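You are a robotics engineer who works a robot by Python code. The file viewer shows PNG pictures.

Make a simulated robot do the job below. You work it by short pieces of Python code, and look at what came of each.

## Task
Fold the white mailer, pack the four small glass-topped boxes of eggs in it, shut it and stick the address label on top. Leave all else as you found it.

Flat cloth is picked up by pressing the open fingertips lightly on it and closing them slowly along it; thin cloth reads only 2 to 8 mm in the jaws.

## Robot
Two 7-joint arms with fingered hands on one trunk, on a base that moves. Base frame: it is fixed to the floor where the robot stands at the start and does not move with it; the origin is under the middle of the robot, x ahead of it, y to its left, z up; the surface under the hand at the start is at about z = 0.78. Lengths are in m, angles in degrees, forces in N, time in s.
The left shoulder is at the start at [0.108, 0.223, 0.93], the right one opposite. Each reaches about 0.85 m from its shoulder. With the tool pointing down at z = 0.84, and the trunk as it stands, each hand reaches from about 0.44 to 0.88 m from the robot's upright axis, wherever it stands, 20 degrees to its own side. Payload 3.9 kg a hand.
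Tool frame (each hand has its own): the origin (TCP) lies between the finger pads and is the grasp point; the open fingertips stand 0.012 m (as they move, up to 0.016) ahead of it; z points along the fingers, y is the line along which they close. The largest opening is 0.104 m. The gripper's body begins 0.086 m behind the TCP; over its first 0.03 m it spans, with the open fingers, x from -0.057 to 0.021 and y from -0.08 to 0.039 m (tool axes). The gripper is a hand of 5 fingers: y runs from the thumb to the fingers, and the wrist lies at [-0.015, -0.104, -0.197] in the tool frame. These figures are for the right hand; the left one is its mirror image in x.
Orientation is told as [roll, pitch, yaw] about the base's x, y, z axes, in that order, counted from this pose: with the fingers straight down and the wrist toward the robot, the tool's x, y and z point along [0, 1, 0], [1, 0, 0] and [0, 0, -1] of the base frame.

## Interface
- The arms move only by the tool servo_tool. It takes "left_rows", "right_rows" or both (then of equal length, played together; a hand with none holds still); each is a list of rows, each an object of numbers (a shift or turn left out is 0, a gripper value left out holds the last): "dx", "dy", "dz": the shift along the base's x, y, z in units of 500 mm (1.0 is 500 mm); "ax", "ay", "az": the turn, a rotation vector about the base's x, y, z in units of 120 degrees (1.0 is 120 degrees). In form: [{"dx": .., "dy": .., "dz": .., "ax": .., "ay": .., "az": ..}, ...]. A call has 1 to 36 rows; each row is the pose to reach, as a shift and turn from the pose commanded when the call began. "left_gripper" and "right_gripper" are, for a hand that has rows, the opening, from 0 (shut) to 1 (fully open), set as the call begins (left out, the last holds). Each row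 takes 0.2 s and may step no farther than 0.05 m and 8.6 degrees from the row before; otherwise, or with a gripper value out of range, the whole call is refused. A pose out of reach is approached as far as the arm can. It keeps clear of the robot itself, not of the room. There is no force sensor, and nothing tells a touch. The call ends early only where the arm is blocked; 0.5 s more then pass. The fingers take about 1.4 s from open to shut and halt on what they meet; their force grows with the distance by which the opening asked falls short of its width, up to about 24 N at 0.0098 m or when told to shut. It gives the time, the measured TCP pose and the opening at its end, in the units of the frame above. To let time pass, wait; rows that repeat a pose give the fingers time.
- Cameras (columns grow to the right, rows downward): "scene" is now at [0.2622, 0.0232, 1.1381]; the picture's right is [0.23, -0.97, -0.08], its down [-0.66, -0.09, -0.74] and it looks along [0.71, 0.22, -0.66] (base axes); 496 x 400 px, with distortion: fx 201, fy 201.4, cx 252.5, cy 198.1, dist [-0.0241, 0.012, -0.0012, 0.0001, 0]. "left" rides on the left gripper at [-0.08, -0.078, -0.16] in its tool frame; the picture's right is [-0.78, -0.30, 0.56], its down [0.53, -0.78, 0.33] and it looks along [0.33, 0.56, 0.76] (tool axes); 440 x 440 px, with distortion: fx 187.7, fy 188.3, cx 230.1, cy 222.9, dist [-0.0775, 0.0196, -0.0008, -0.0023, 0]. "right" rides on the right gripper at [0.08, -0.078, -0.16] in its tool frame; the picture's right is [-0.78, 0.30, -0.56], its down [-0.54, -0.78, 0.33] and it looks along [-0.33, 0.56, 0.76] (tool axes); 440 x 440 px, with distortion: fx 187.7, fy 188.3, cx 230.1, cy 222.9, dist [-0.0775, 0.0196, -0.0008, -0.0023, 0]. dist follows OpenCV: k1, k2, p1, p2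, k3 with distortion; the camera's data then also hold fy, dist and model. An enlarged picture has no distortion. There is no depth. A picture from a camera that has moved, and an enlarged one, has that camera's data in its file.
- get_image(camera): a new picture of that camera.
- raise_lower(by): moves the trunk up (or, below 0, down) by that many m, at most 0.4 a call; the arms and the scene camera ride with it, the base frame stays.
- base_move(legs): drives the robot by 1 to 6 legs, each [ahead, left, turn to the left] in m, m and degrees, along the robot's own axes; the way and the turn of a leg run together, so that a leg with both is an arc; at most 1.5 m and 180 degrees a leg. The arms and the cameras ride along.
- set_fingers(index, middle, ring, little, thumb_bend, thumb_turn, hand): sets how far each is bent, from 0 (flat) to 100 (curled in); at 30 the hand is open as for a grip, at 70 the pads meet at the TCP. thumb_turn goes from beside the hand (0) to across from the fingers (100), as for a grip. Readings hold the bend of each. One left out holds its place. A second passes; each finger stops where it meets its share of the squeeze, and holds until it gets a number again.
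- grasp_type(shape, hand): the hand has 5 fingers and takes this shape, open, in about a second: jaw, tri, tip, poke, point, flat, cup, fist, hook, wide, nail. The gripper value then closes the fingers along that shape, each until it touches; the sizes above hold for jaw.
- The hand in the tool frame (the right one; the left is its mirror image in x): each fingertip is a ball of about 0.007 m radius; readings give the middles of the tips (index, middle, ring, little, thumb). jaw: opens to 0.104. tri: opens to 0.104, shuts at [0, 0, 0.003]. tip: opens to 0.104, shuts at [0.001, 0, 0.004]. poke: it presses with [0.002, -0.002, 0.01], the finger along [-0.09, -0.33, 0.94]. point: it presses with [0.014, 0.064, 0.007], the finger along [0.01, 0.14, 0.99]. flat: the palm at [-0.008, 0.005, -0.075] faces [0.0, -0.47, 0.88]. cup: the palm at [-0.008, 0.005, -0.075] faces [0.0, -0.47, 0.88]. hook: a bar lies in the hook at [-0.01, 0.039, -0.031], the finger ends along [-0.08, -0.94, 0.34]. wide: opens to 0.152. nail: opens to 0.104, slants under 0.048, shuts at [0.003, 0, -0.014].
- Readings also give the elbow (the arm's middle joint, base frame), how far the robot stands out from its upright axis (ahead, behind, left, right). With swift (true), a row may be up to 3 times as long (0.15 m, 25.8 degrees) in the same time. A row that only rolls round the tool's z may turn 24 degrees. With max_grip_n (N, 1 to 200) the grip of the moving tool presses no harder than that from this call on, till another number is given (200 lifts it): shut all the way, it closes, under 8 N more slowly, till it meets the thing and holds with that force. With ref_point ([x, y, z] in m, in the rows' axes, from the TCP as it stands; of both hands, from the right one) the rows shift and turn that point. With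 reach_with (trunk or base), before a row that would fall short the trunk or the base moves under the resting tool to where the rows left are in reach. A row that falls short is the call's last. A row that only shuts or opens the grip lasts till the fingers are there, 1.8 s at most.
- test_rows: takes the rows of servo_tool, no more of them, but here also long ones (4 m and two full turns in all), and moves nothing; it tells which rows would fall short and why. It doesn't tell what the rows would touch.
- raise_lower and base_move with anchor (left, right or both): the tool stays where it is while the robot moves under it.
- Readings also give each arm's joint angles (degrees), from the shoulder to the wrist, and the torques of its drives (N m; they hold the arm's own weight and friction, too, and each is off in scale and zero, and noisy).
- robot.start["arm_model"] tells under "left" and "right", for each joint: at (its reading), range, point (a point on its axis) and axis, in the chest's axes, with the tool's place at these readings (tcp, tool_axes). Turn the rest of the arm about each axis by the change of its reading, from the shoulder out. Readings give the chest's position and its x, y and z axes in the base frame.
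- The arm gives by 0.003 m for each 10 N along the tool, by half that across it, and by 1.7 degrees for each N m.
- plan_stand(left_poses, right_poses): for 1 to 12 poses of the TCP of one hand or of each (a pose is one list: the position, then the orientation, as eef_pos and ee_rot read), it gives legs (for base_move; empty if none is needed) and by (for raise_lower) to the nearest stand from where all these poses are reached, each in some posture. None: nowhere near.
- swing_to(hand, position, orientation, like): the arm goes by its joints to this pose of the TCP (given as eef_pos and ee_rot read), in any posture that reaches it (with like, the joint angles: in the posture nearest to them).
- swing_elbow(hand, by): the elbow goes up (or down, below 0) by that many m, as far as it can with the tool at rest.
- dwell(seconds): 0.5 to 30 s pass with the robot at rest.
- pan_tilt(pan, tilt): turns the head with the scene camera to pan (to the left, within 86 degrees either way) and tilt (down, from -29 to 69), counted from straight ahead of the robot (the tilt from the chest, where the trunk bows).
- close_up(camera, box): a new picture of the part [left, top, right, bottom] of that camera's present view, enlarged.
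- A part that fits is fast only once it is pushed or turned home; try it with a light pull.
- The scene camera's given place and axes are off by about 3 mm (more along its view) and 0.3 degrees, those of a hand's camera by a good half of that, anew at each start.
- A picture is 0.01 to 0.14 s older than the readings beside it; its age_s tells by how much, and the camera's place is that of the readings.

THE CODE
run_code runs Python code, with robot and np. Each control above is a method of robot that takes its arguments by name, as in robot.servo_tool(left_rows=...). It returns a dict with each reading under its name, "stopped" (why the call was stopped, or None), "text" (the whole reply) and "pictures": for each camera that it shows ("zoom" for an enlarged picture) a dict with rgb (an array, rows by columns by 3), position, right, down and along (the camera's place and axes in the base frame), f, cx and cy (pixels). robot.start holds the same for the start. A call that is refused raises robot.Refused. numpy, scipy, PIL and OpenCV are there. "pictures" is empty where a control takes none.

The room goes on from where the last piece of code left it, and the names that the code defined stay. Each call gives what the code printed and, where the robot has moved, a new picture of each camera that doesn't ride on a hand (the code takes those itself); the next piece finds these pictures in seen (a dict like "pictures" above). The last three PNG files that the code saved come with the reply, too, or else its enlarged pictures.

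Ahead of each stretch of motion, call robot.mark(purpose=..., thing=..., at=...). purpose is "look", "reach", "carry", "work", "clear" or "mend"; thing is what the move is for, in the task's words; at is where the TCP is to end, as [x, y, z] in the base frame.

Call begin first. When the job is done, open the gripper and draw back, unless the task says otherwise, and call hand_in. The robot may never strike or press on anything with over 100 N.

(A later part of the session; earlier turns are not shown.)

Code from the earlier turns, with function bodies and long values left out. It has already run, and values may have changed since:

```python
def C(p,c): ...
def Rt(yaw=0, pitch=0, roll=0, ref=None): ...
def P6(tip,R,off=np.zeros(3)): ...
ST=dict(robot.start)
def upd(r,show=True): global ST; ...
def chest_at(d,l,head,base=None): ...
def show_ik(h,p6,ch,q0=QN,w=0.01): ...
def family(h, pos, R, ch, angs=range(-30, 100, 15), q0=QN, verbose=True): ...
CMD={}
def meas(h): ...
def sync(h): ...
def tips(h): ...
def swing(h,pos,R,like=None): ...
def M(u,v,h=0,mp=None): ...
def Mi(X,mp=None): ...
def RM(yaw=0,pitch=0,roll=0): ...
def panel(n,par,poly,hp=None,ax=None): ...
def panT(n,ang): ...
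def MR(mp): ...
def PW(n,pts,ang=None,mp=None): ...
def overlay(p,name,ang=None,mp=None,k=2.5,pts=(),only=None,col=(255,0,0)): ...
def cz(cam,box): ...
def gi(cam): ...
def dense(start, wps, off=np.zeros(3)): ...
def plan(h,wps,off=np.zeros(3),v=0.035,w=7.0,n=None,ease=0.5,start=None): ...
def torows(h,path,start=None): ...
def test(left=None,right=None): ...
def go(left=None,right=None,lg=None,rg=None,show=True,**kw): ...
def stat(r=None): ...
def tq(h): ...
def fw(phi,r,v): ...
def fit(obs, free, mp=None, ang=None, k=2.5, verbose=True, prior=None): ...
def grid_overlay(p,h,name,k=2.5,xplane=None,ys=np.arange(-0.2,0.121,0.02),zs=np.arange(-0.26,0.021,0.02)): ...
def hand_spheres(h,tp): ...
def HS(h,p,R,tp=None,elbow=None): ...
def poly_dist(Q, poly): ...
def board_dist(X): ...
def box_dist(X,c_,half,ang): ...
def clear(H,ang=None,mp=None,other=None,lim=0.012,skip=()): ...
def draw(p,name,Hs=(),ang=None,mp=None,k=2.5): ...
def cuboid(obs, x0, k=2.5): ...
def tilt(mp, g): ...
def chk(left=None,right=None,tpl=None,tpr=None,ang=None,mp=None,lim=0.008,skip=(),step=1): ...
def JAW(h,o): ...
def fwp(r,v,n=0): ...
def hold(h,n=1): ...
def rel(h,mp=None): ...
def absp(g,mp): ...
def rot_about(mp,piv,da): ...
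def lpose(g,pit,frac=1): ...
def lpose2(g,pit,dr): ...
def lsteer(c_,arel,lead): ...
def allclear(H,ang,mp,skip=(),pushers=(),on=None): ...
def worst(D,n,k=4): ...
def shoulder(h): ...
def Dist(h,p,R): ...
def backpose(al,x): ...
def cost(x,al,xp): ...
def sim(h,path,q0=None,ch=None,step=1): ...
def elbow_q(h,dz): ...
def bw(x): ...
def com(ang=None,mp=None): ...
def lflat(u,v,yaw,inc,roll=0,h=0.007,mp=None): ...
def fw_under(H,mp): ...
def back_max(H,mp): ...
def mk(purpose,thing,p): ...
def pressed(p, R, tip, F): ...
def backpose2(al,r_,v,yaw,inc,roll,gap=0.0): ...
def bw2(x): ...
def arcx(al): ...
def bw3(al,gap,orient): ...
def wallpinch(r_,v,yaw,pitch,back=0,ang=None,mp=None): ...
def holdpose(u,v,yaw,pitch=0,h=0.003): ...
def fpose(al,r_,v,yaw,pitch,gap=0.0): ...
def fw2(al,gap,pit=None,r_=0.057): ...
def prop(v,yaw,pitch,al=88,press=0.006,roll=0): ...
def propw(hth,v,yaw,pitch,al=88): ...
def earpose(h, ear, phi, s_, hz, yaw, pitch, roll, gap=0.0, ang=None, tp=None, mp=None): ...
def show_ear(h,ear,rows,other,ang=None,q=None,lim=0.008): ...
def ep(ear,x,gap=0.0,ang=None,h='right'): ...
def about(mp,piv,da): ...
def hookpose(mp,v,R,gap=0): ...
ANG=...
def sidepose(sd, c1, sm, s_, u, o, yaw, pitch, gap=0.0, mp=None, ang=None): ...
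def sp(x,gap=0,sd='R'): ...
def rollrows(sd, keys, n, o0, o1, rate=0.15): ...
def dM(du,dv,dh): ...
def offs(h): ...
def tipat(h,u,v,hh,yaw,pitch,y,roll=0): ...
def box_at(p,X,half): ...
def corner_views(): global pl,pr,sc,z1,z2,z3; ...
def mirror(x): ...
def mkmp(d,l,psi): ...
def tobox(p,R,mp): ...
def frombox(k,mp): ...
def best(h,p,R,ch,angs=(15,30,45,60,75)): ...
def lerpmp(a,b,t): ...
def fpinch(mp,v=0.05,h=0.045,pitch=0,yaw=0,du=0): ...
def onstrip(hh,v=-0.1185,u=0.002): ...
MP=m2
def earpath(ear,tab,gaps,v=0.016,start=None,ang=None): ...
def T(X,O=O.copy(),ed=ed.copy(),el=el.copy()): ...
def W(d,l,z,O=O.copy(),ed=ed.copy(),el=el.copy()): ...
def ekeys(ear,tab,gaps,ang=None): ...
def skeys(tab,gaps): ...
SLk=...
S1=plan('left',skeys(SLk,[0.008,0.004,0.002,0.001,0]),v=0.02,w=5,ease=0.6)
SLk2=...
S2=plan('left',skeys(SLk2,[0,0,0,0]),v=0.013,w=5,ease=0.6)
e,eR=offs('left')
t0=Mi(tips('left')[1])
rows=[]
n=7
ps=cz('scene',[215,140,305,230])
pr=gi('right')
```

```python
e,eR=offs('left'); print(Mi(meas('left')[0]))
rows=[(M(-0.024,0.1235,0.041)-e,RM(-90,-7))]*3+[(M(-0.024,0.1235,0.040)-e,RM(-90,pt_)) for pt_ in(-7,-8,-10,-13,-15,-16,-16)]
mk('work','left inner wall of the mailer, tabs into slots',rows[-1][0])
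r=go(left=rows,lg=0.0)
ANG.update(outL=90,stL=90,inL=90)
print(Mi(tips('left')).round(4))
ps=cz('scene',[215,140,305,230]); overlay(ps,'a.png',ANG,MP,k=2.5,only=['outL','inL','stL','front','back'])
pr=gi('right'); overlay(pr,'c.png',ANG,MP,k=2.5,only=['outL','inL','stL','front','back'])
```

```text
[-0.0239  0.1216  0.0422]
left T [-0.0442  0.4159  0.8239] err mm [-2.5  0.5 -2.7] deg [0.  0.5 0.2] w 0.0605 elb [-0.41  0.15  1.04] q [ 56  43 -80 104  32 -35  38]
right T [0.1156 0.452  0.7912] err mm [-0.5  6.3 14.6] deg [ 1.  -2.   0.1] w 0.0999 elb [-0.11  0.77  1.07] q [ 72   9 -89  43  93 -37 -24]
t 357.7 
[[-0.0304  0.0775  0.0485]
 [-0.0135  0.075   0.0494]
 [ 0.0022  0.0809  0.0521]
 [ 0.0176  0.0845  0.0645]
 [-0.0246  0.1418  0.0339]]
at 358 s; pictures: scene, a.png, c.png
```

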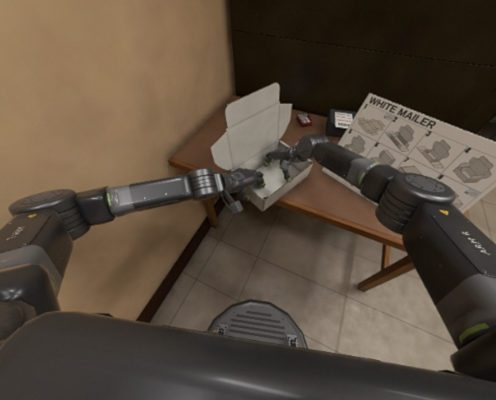

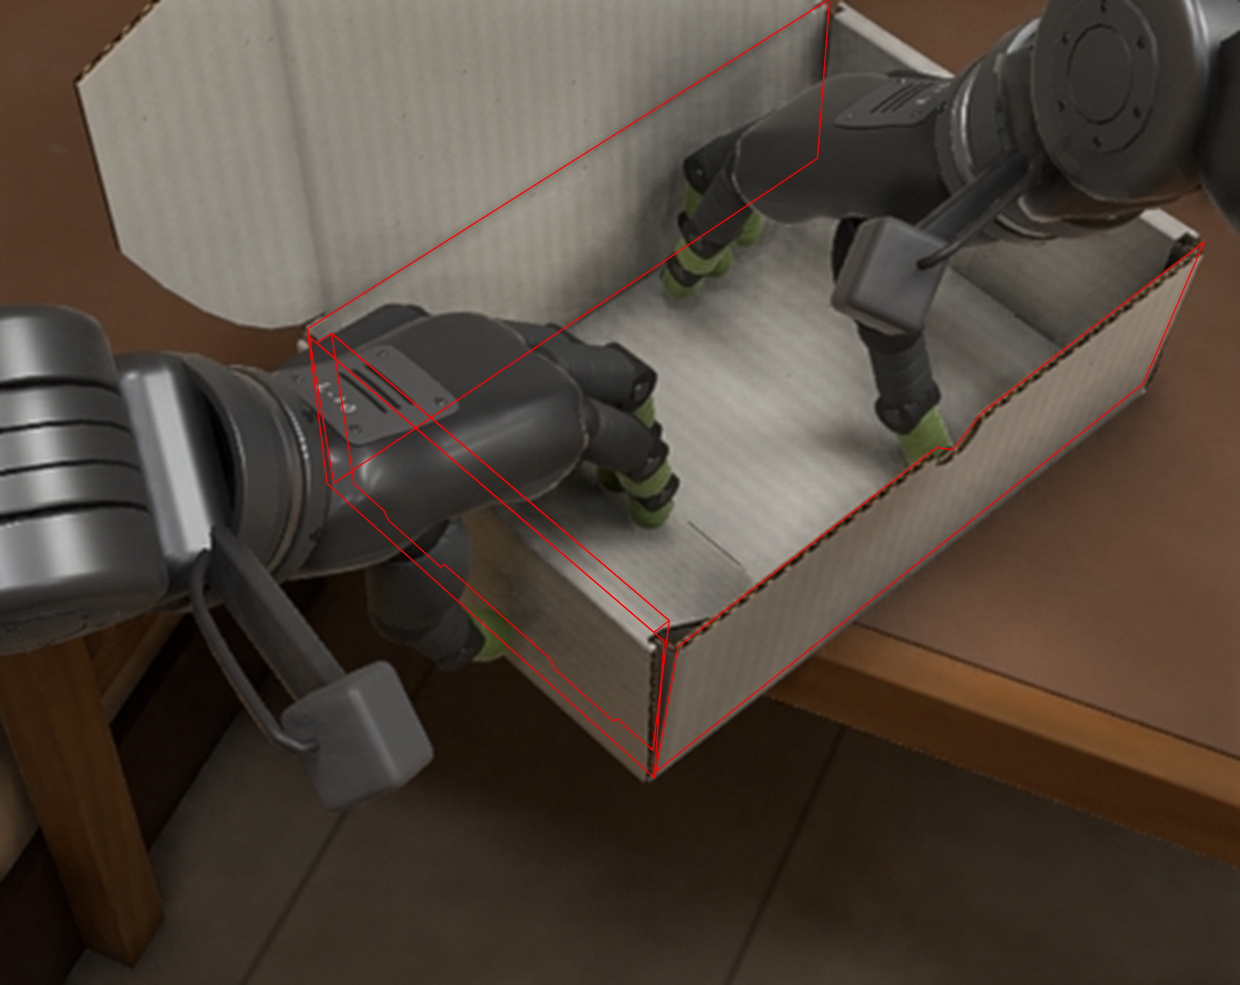

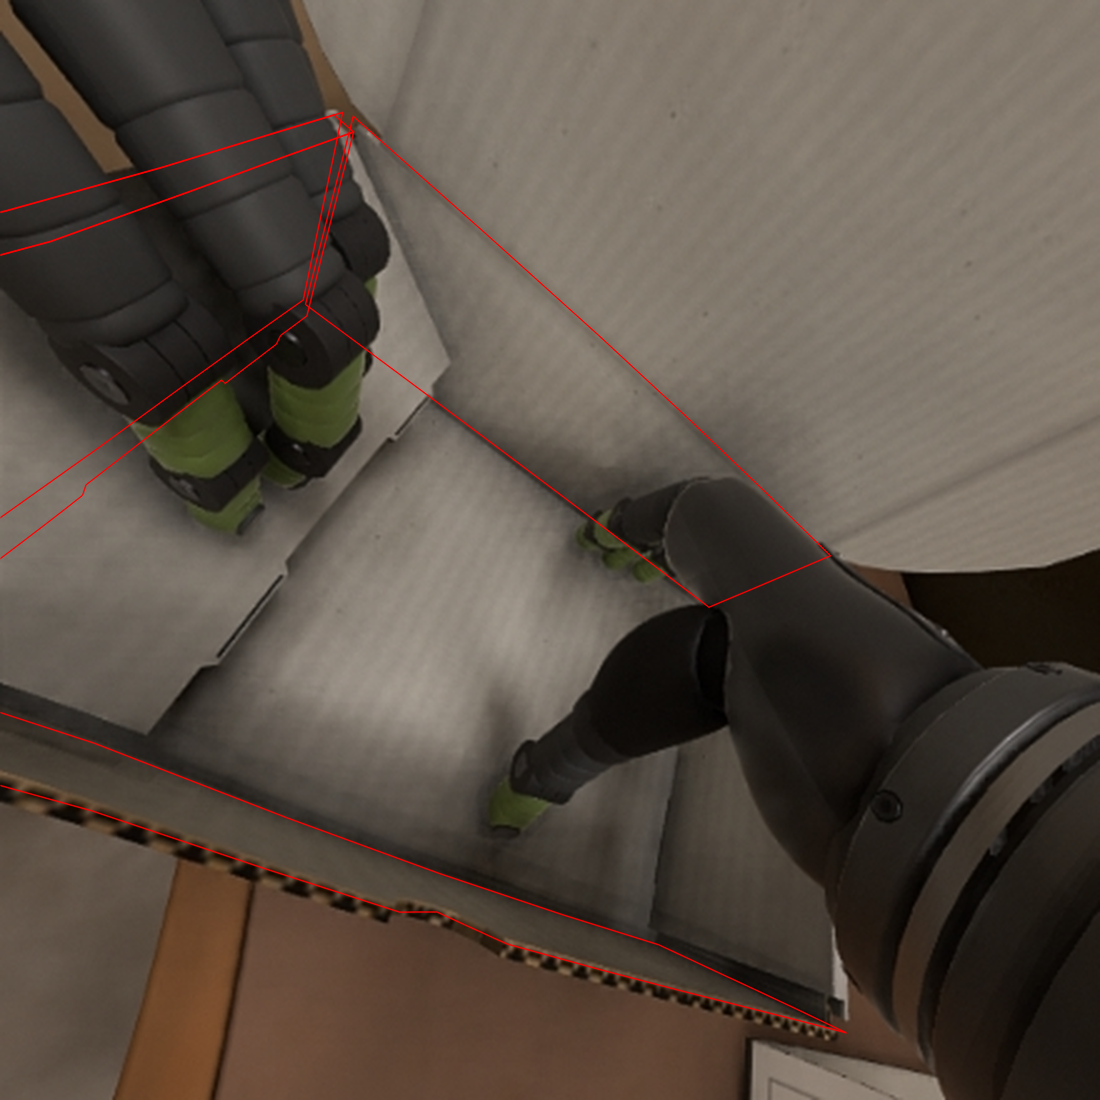

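```python
print(ST['left_bend'],ST['left_fingertips'])
pc,Rc=CMD['left']
r=go(left=[(pc+dM(0,-0.003,-0.002),Rc),(pc+dM(0,-0.005,-0.004),Rc)],show=False)
print(ST['left_bend'],Mi(tips('left')).round(4))
r=upd(robot.set_fingers(index=72,middle=72,ring=72,little=70,hand='left'),False); stat(r)
print(ST['left_bend'],Mi(tips('left')).round(4))
ps=cz('scene',[215,140,305,230]); overlay(ps,'a.png',ANG,MP,k=2.5,only=['outL','inL','stL','front','back'])
pr=gi('right'); overlay(pr,'c.png',ANG,MP,k=2.5,only=['outL','inL','stL','front','back'])
```

```text
[40.0, 38.0, 42.0, 43.0, 58.0, 100.0] [[-0.0057, 0.0463, 0.0044], [0.0112, 0.049, 0.0042], [0.0269, 0.0441, -0.0001], [0.0423, 0.0441, -0.013], [0.0004, -0.0195, 0.0012]]
[41.0, 38.0, 43.0, 44.0, 58.0, 100.0] [[-0.0303  0.0745  0.0457]
 [-0.0127  0.0705  0.0462]
 [ 0.0033  0.0773  0.0482]
 [ 0.0184  0.08    0.0613]
 [-0.0238  0.1372  0.0306]]
left T [-0.0394  0.4187  0.8187] err mm [-2.6 -0.4 -3.9] deg [ 0.2  0.7 -0.2] w 0.0309 elb [-0.4   0.15  1.04] q [ 57  42 -80 102  33 -34  37]
right T [0.1148 0.4524 0.7912] err mm [-1.4  6.1 14.6] deg [ 1.4 -2.2  0. ] w 0.1012 elb [-0.11  0.78  1.07] q [ 72   9 -89  43  93 -36 -24]
t 362.7 
[55.0, 62.0, 59.0, 64.0, 59.0, 100.0] [[-0.031   0.0912  0.0375]
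 [-0.0145  0.0999  0.0346]
 [ 0.0074  0.0974  0.0405]
 [ 0.0201  0.1074  0.0485]
 [-0.0255  0.135   0.0273]]
at 363 s; pictures: scene, a.png, c.png
```

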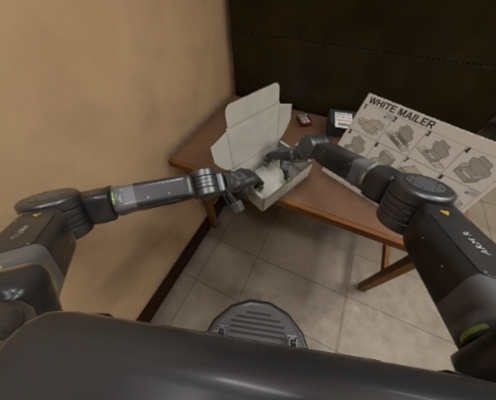

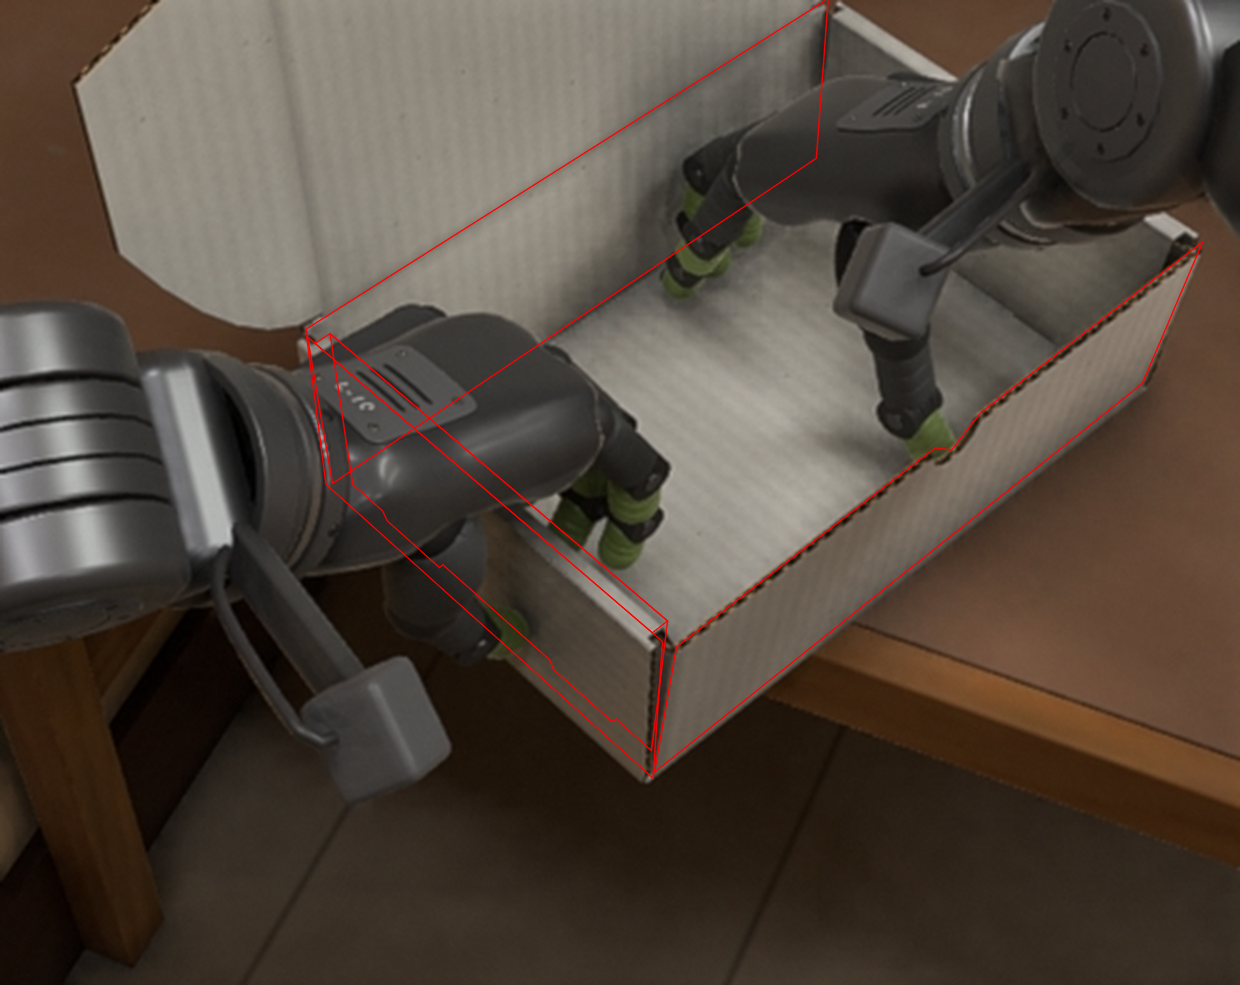

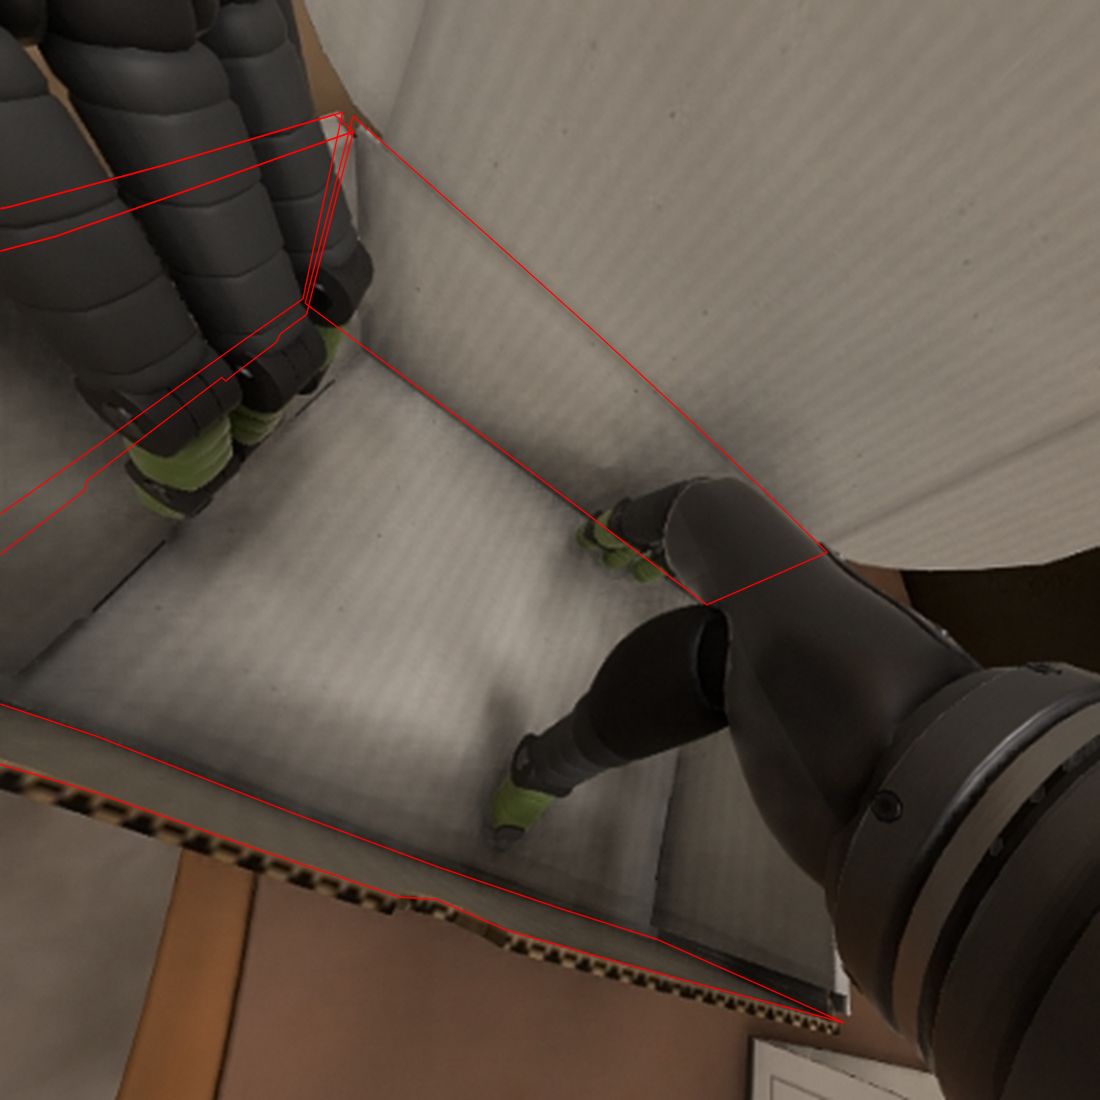

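```python
e,eR=offs('left'); pm=Mi(meas('left')[0]); print(pm)
rows=[(M(-0.024,v_,h_)-e,RM(-90,pt_)) for v_,h_,pt_ in((0.119,0.036,-17),(0.120,0.037,-19),(0.121,0.038,-21),(0.122,0.039,-23),(0.1225,0.040,-24),(0.1225,0.040,-24),(0.1225,0.040,-24))]
r=go(left=rows,lg=0.0)
print(ST['left_bend'],Mi(tips('left')).round(4))
ps=cz('scene',[215,140,305,230]); overlay(ps,'a.png',ANG,MP,k=2.5,only=['outL','inL','stL','front','back'])
pr=gi('right'); overlay(pr,'c.png',ANG,MP,k=2.5,only=['outL','inL','stL','front','back'])
```

```text
[-0.0256  0.1178  0.0351]
left T [-0.0413  0.4159  0.8222] err mm [-1.  -1.5 -5.3] deg [ 0.6  0.8 -0.3] w 0.016 elb [-0.43  0.15  1.02] q [ 50  44 -76 104  21 -27  43]
right T [0.1147 0.4523 0.7912] err mm [-1.4  6.2 14.6] deg [ 1.5 -2.1  0.1] w 0.1012 elb [-0.11  0.78  1.07] q [ 72   9 -89  43  93 -36 -25]
t 364.8 
[64.0, 63.0, 63.0, 64.0, 62.0, 100.0] [[-0.0322  0.1054  0.04  ]
 [-0.0144  0.1055  0.041 ]
 [ 0.0038  0.1059  0.0446]
 [ 0.0193  0.1107  0.0548]
 [-0.025   0.1334  0.032 ]]
at 365 s; pictures: scene, a.png, c.png
```

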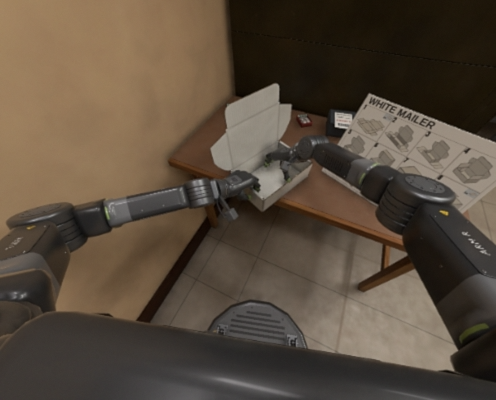

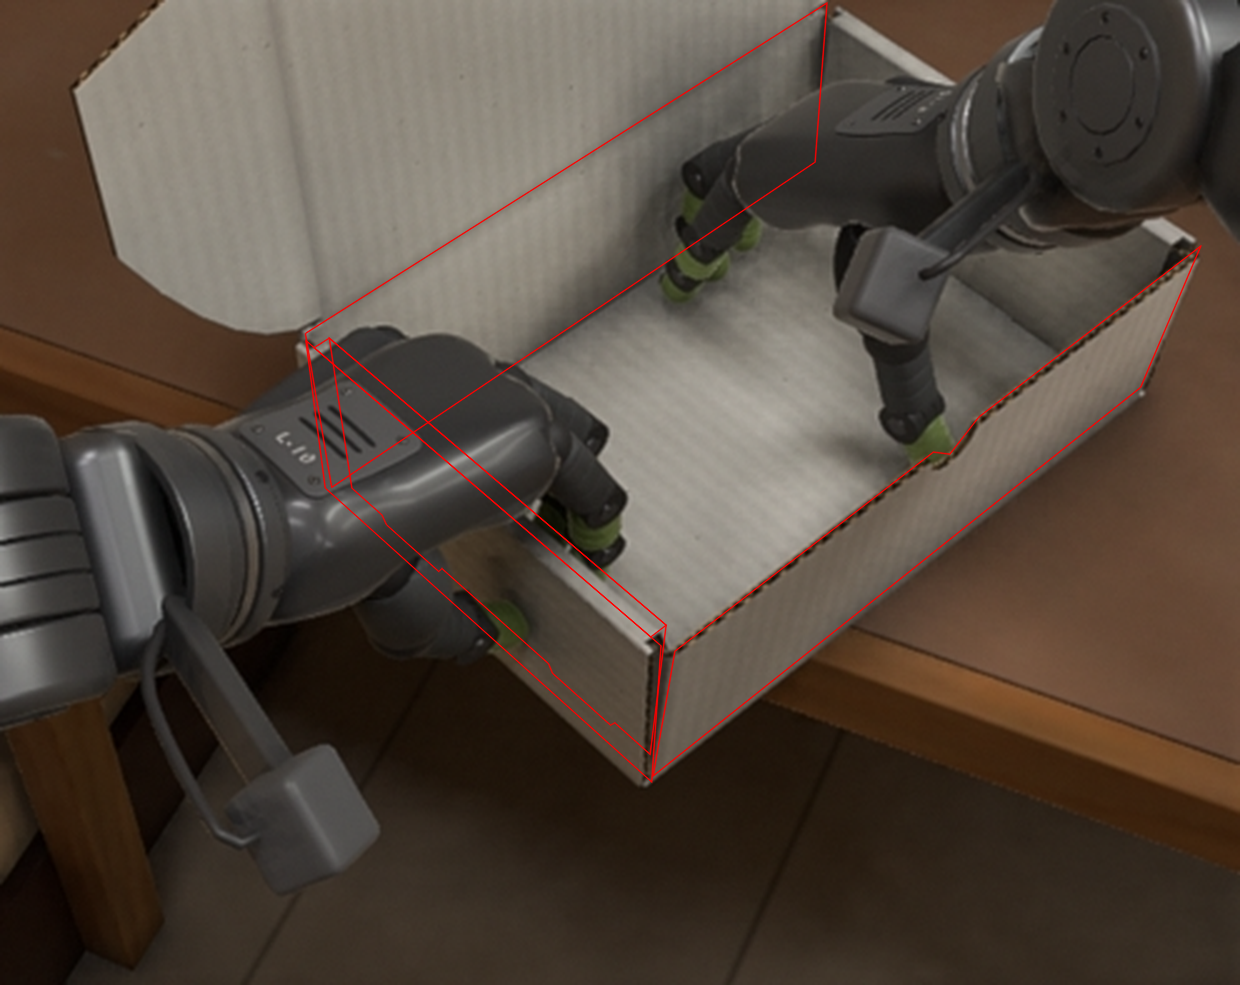

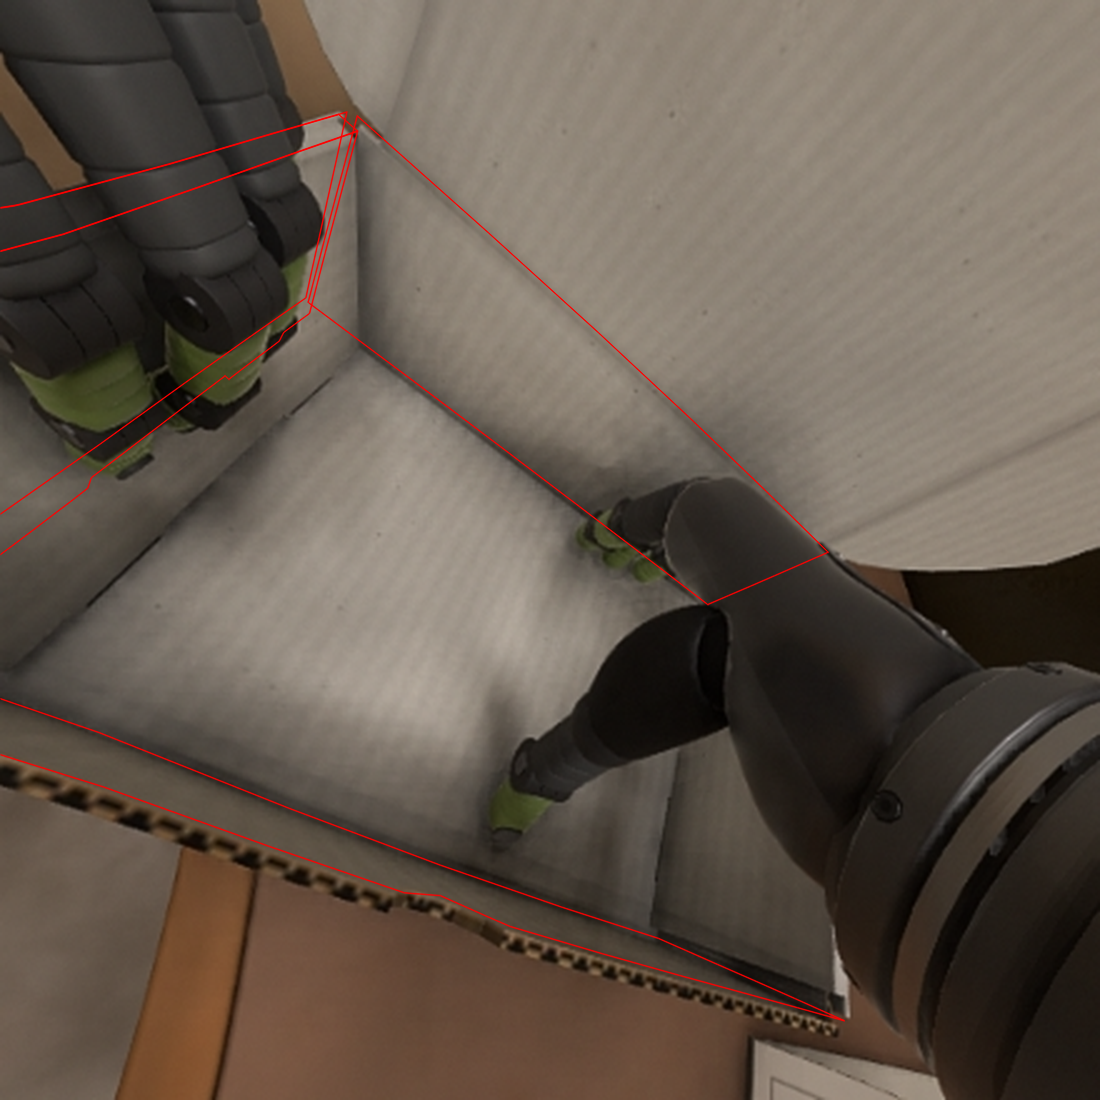

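```python
rows=[(M(-0.024,v_,h_)+np.array([0.002,0,0.003]),RM(-90,pt_)) for v_,h_,pt_ in((0.122,0.035,-22),(0.121,0.027,-18),(0.120,0.019,-14),(0.120,0.014,-11),(0.120,0.014,-11))]
r=go(left=rows)
print(ST['left_bend'],Mi(tips('left')).round(4))
rows=[(M(-0.024,v_,h_)+np.array([0.002,0,0.003]),RM(-90,pt_)) for v_,h_,pt_ in((0.120,0.020,-13),(0.121,0.026,-16),(0.1215,0.030,-19),(0.122,0.033,-22),(0.122,0.034,-23),(0.122,0.034,-23))]
if np.linalg.norm(tips('left')[1]-tips('left')[4])>0.023:
    r=go(left=rows)
    print(ST['left_bend'],Mi(tips('left')).round(4))
ps=cz('scene',[215,140,305,230]); overlay(ps,'a.png',ANG,MP,k=2.5,only=['outL','inL','stL','front','back'])
pr=gi('right'); overlay(pr,'c.png',ANG,MP,k=2.5,only=['outL','inL','stL','front','back'])
```

```text
left T [-0.0394  0.4168  0.8197] err mm [-0.7 -0.9 19.1] deg [-0.7 -1.3 -0.4] w 0.0185 elb [-0.39  0.15  1.05] q [ 60  41 -84 100  37 -36  36]
right T [0.1133 0.4551 0.7907] err mm [-3.6  4.  14.1] deg [ 1.2 -2.4 -0.1] w 0.1013 elb [-0.11  0.78  1.07] q [ 72   9 -88  42  93 -37 -25]
t 366.2 
[66.0, 65.0, 65.0, 68.0, 62.0, 100.0] [[-0.0289  0.1048  0.0351]
 [-0.0126  0.1051  0.0365]
 [ 0.0039  0.1048  0.0404]
 [ 0.019   0.1084  0.0523]
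 [-0.0233  0.1333  0.0307]]
left T [-0.0428  0.4156  0.8208] err mm [-2.1 -0.1  0.2] deg [ 0.5  0.4 -0.5] w 0.0175 elb [-0.43  0.15  1.02] q [ 50  44 -77 104  22 -27  42]
right T [0.1162 0.4523 0.7917] err mm [ 0.   5.8 15.1] deg [ 1.5 -2.4 -0.1] w 0.1019 elb [-0.11  0.78  1.07] q [ 72   9 -89  43  93 -36 -24]
t 368.1 
[63.0, 63.0, 63.0, 64.0, 62.0, 100.0] [[-0.0293  0.1051  0.0401]
 [-0.0125  0.1059  0.0392]
 [ 0.0021  0.1061  0.0439]
 [ 0.0191  0.1099  0.0551]
 [-0.0241  0.1342  0.0307]]
at 368 s; pictures: scene, a.png, c.png
```

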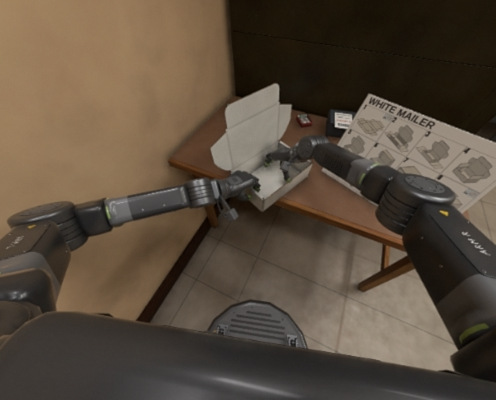

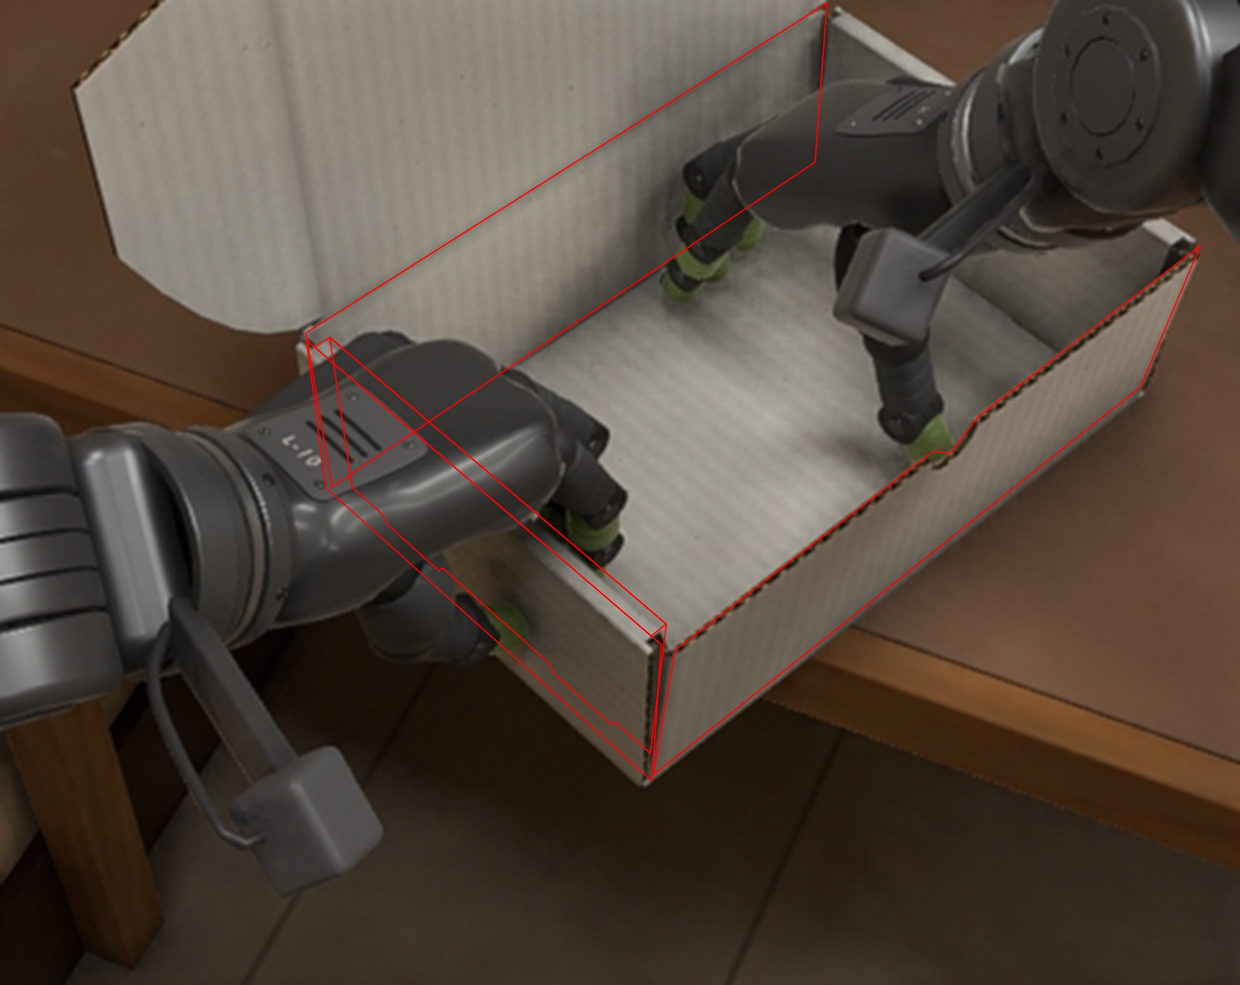

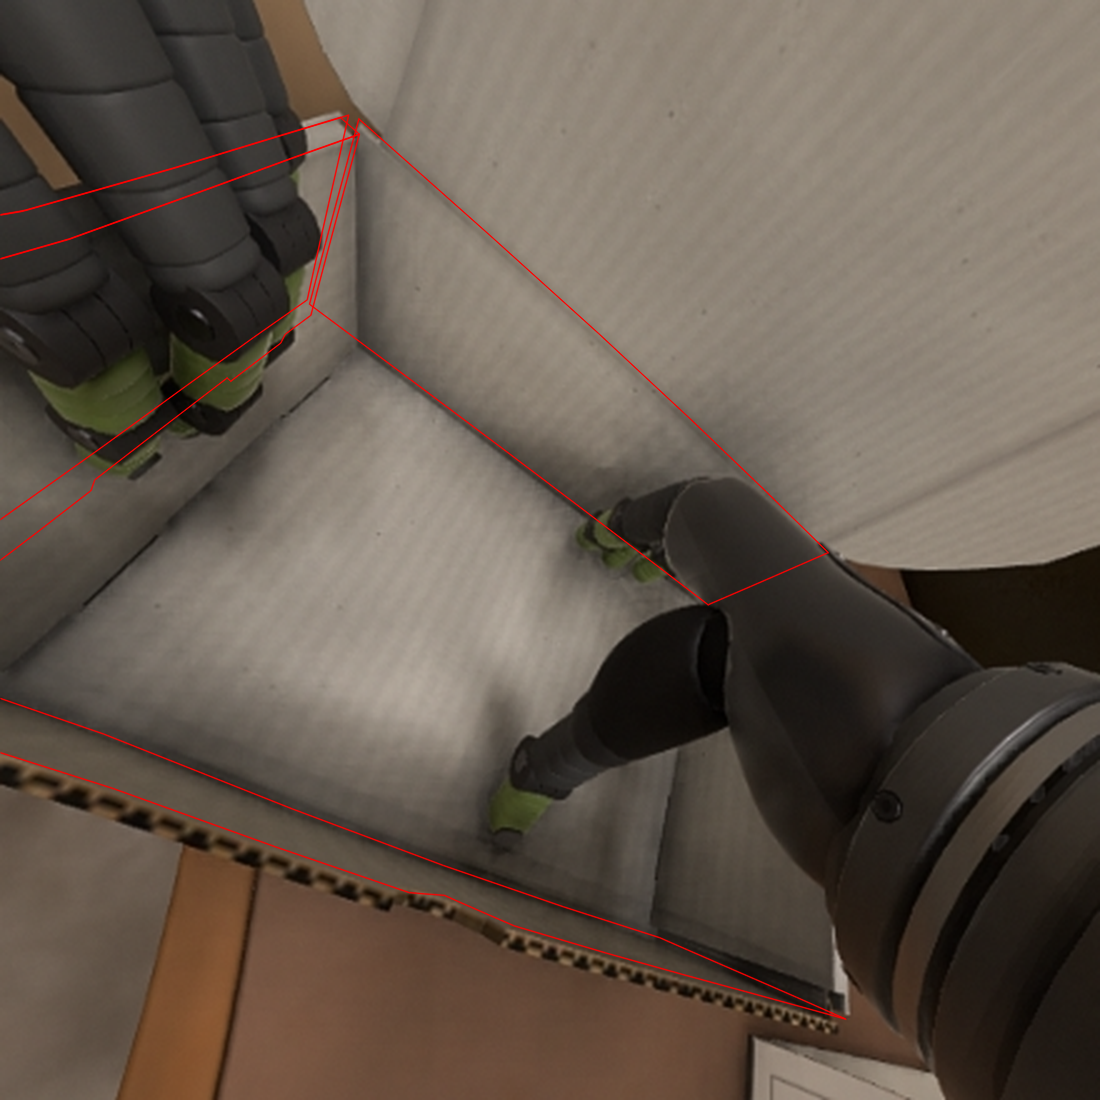

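```python
rows=[(M(-0.024,v_,h_)+np.array([0.002,0,0.003]),RM(-90,pt_)) for v_,h_,pt_ in((0.122,0.039,-25),(0.122,0.044,-27),(0.1225,0.048,-29),(0.1225,0.051,-31),(0.1225,0.052,-32),(0.1225,0.052,-32))]
r=go(left=rows,lg=0.0)
print(ST['left_bend'],Mi(tips('left')).round(4))
ps=cz('scene',[215,140,305,230]); overlay(ps,'a.png',ANG,MP,k=2.5,only=['outL','inL','stL','front','back'])
pr=gi('right'); overlay(pr,'c.png',ANG,MP,k=2.5,only=['outL','inL','stL','front','back'])
```

```text
left T [-0.0428  0.4143  0.8252] err mm [ -1.4   0.9 -13.4] deg [ 1.1  2.  -0.2] w 0.0125 elb [-0.46  0.15  1.  ] q [ 41  45 -69 105  11 -21  46]
right T [0.1157 0.4504 0.7926] err mm [ 0.1  7.8 16. ] deg [ 1.2 -1.7  0.1] w 0.1014 elb [-0.11  0.77  1.07] q [ 72   9 -89  42  93 -37 -24]
t 369.7 
[69.0, 68.0, 66.0, 63.0, 63.0, 100.0] [[-0.028   0.112   0.0447]
 [-0.0101  0.1122  0.044 ]
 [ 0.004   0.112   0.0485]
 [ 0.0198  0.1118  0.0605]
 [-0.0232  0.1342  0.0342]]
at 370 s; pictures: scene, a.png, c.png
```

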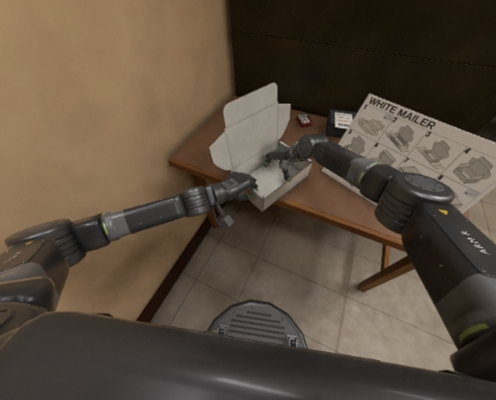

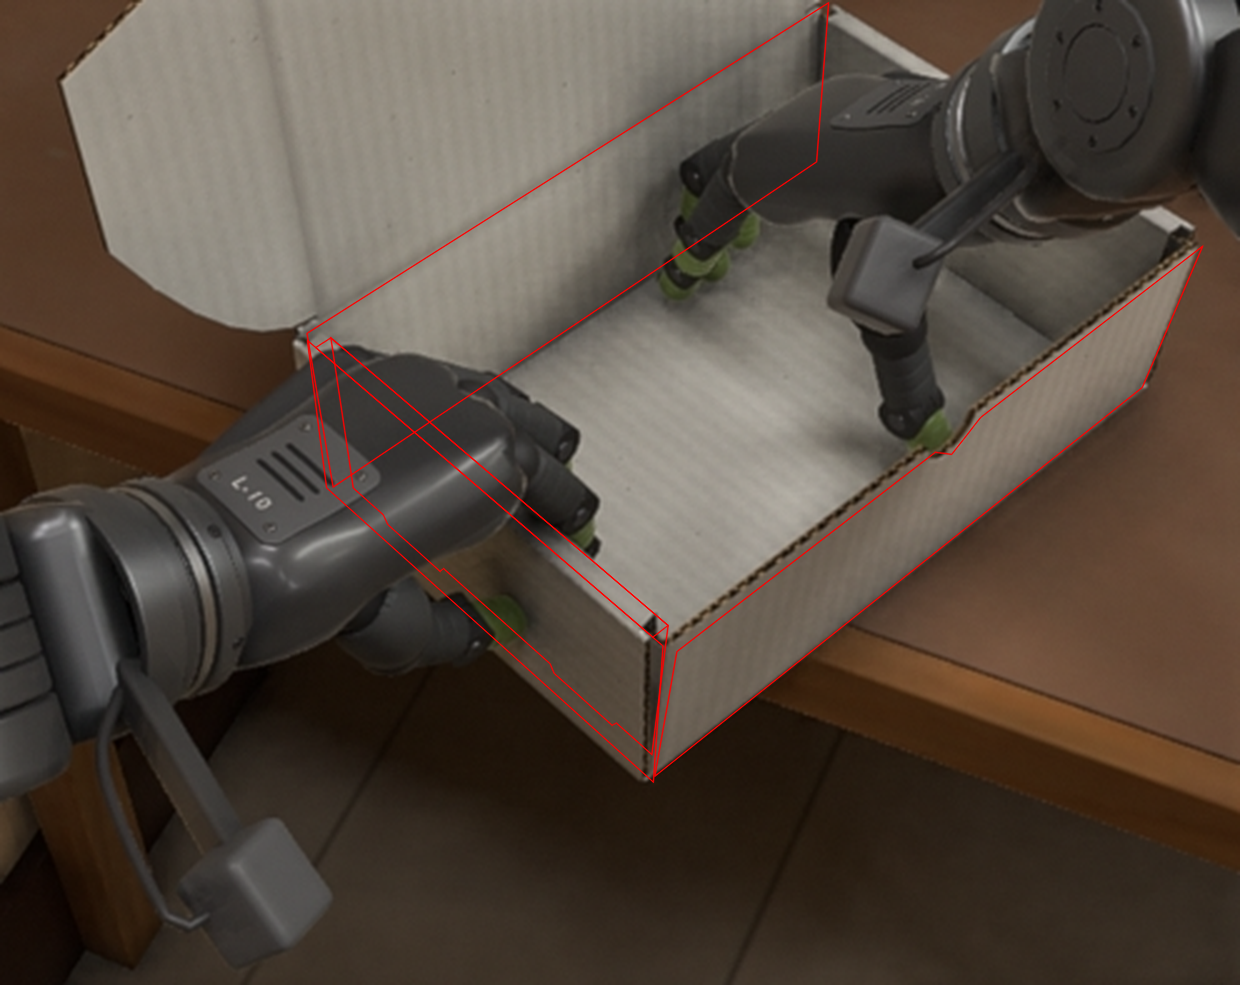

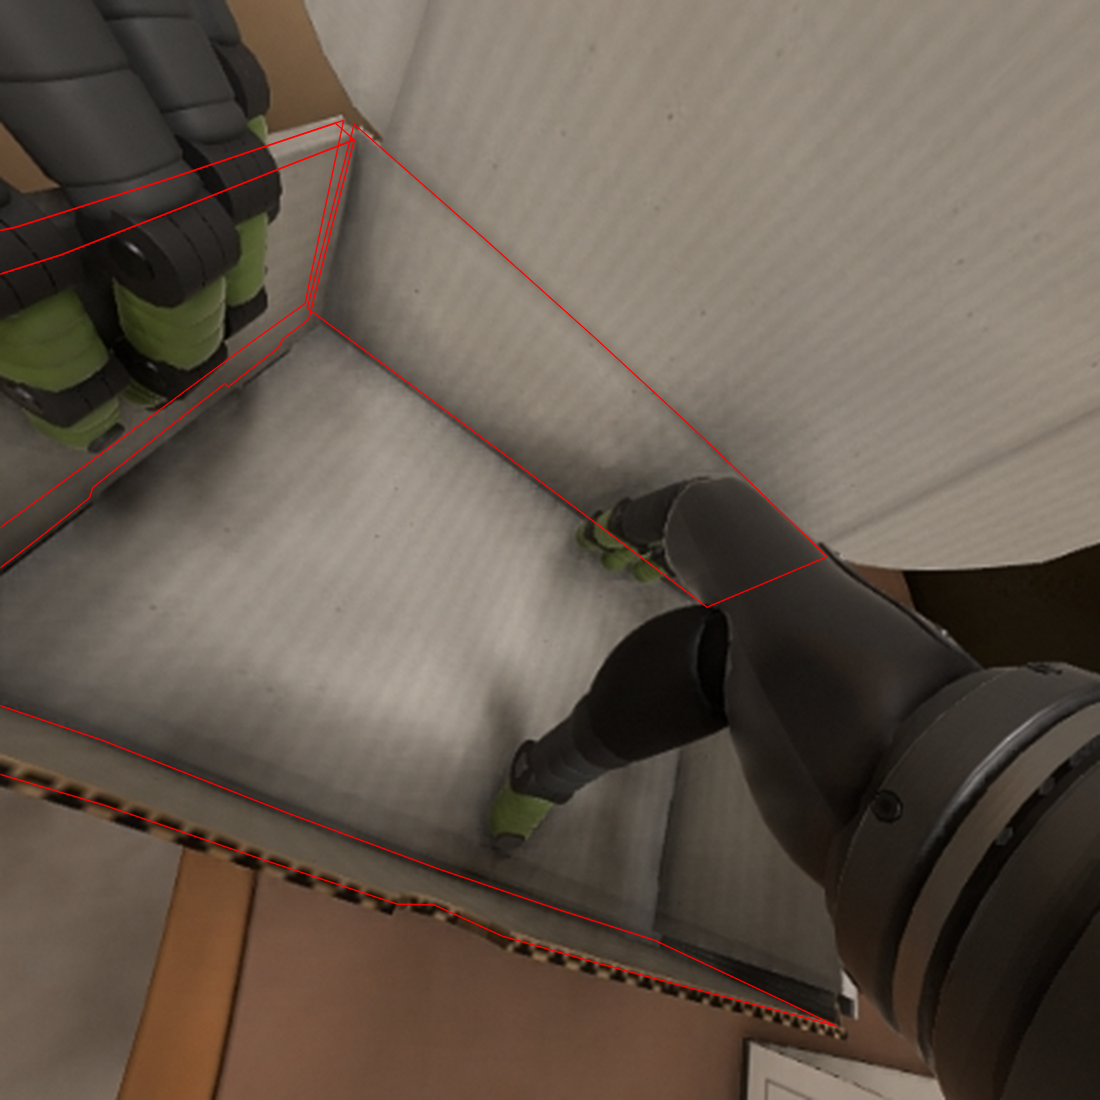

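```python
rows=[(M(-0.024,v_,h_)+np.array([0.002,0,0.003]),RM(-90,pt_)) for v_,h_,pt_ in((0.1225,0.046,-30),(0.1225,0.038,-26),(0.1225,0.031,-22),(0.1225,0.026,-18),(0.1225,0.023,-15),(0.1225,0.023,-15))]
r=go(left=rows)
print(ST['left_bend'],Mi(tips('left')).round(4))
pr=gi('right')
zb=cz('right',box_at(pr,M(0.045,0.117,0.003),37)); overlay(zb,'a.png',only=[],k=2.5)
zc=cz('right',box_at(pr,M(-0.03,0.117,0.003),37)); overlay(zc,'b.png',only=[],k=2.5)
```

```text
left T [-0.0443  0.415   0.8183] err mm [-3.   0.6  8.7] deg [-0.3 -0.2 -0.3] w 0.0129 elb [-0.4   0.15  1.04] q [ 58  43 -83 102  32 -33  39]
right T [0.1127 0.4531 0.7909] err mm [-3.6  6.1 14.3] deg [ 0.8 -2.1  0.2] w 0.0978 elb [-0.11  0.78  1.07] q [ 72   9 -89  42  93 -37 -25]
t 371.4 
[70.0, 69.0, 68.0, 67.0, 64.0, 100.0] [[-0.0293  0.1126  0.0351]
 [-0.0147  0.1132  0.0337]
 [ 0.0033  0.1123  0.0385]
 [ 0.018   0.113   0.0501]
 [-0.0239  0.1339  0.0309]]
at 371 s; pictures: scene, a.png, b.png
```

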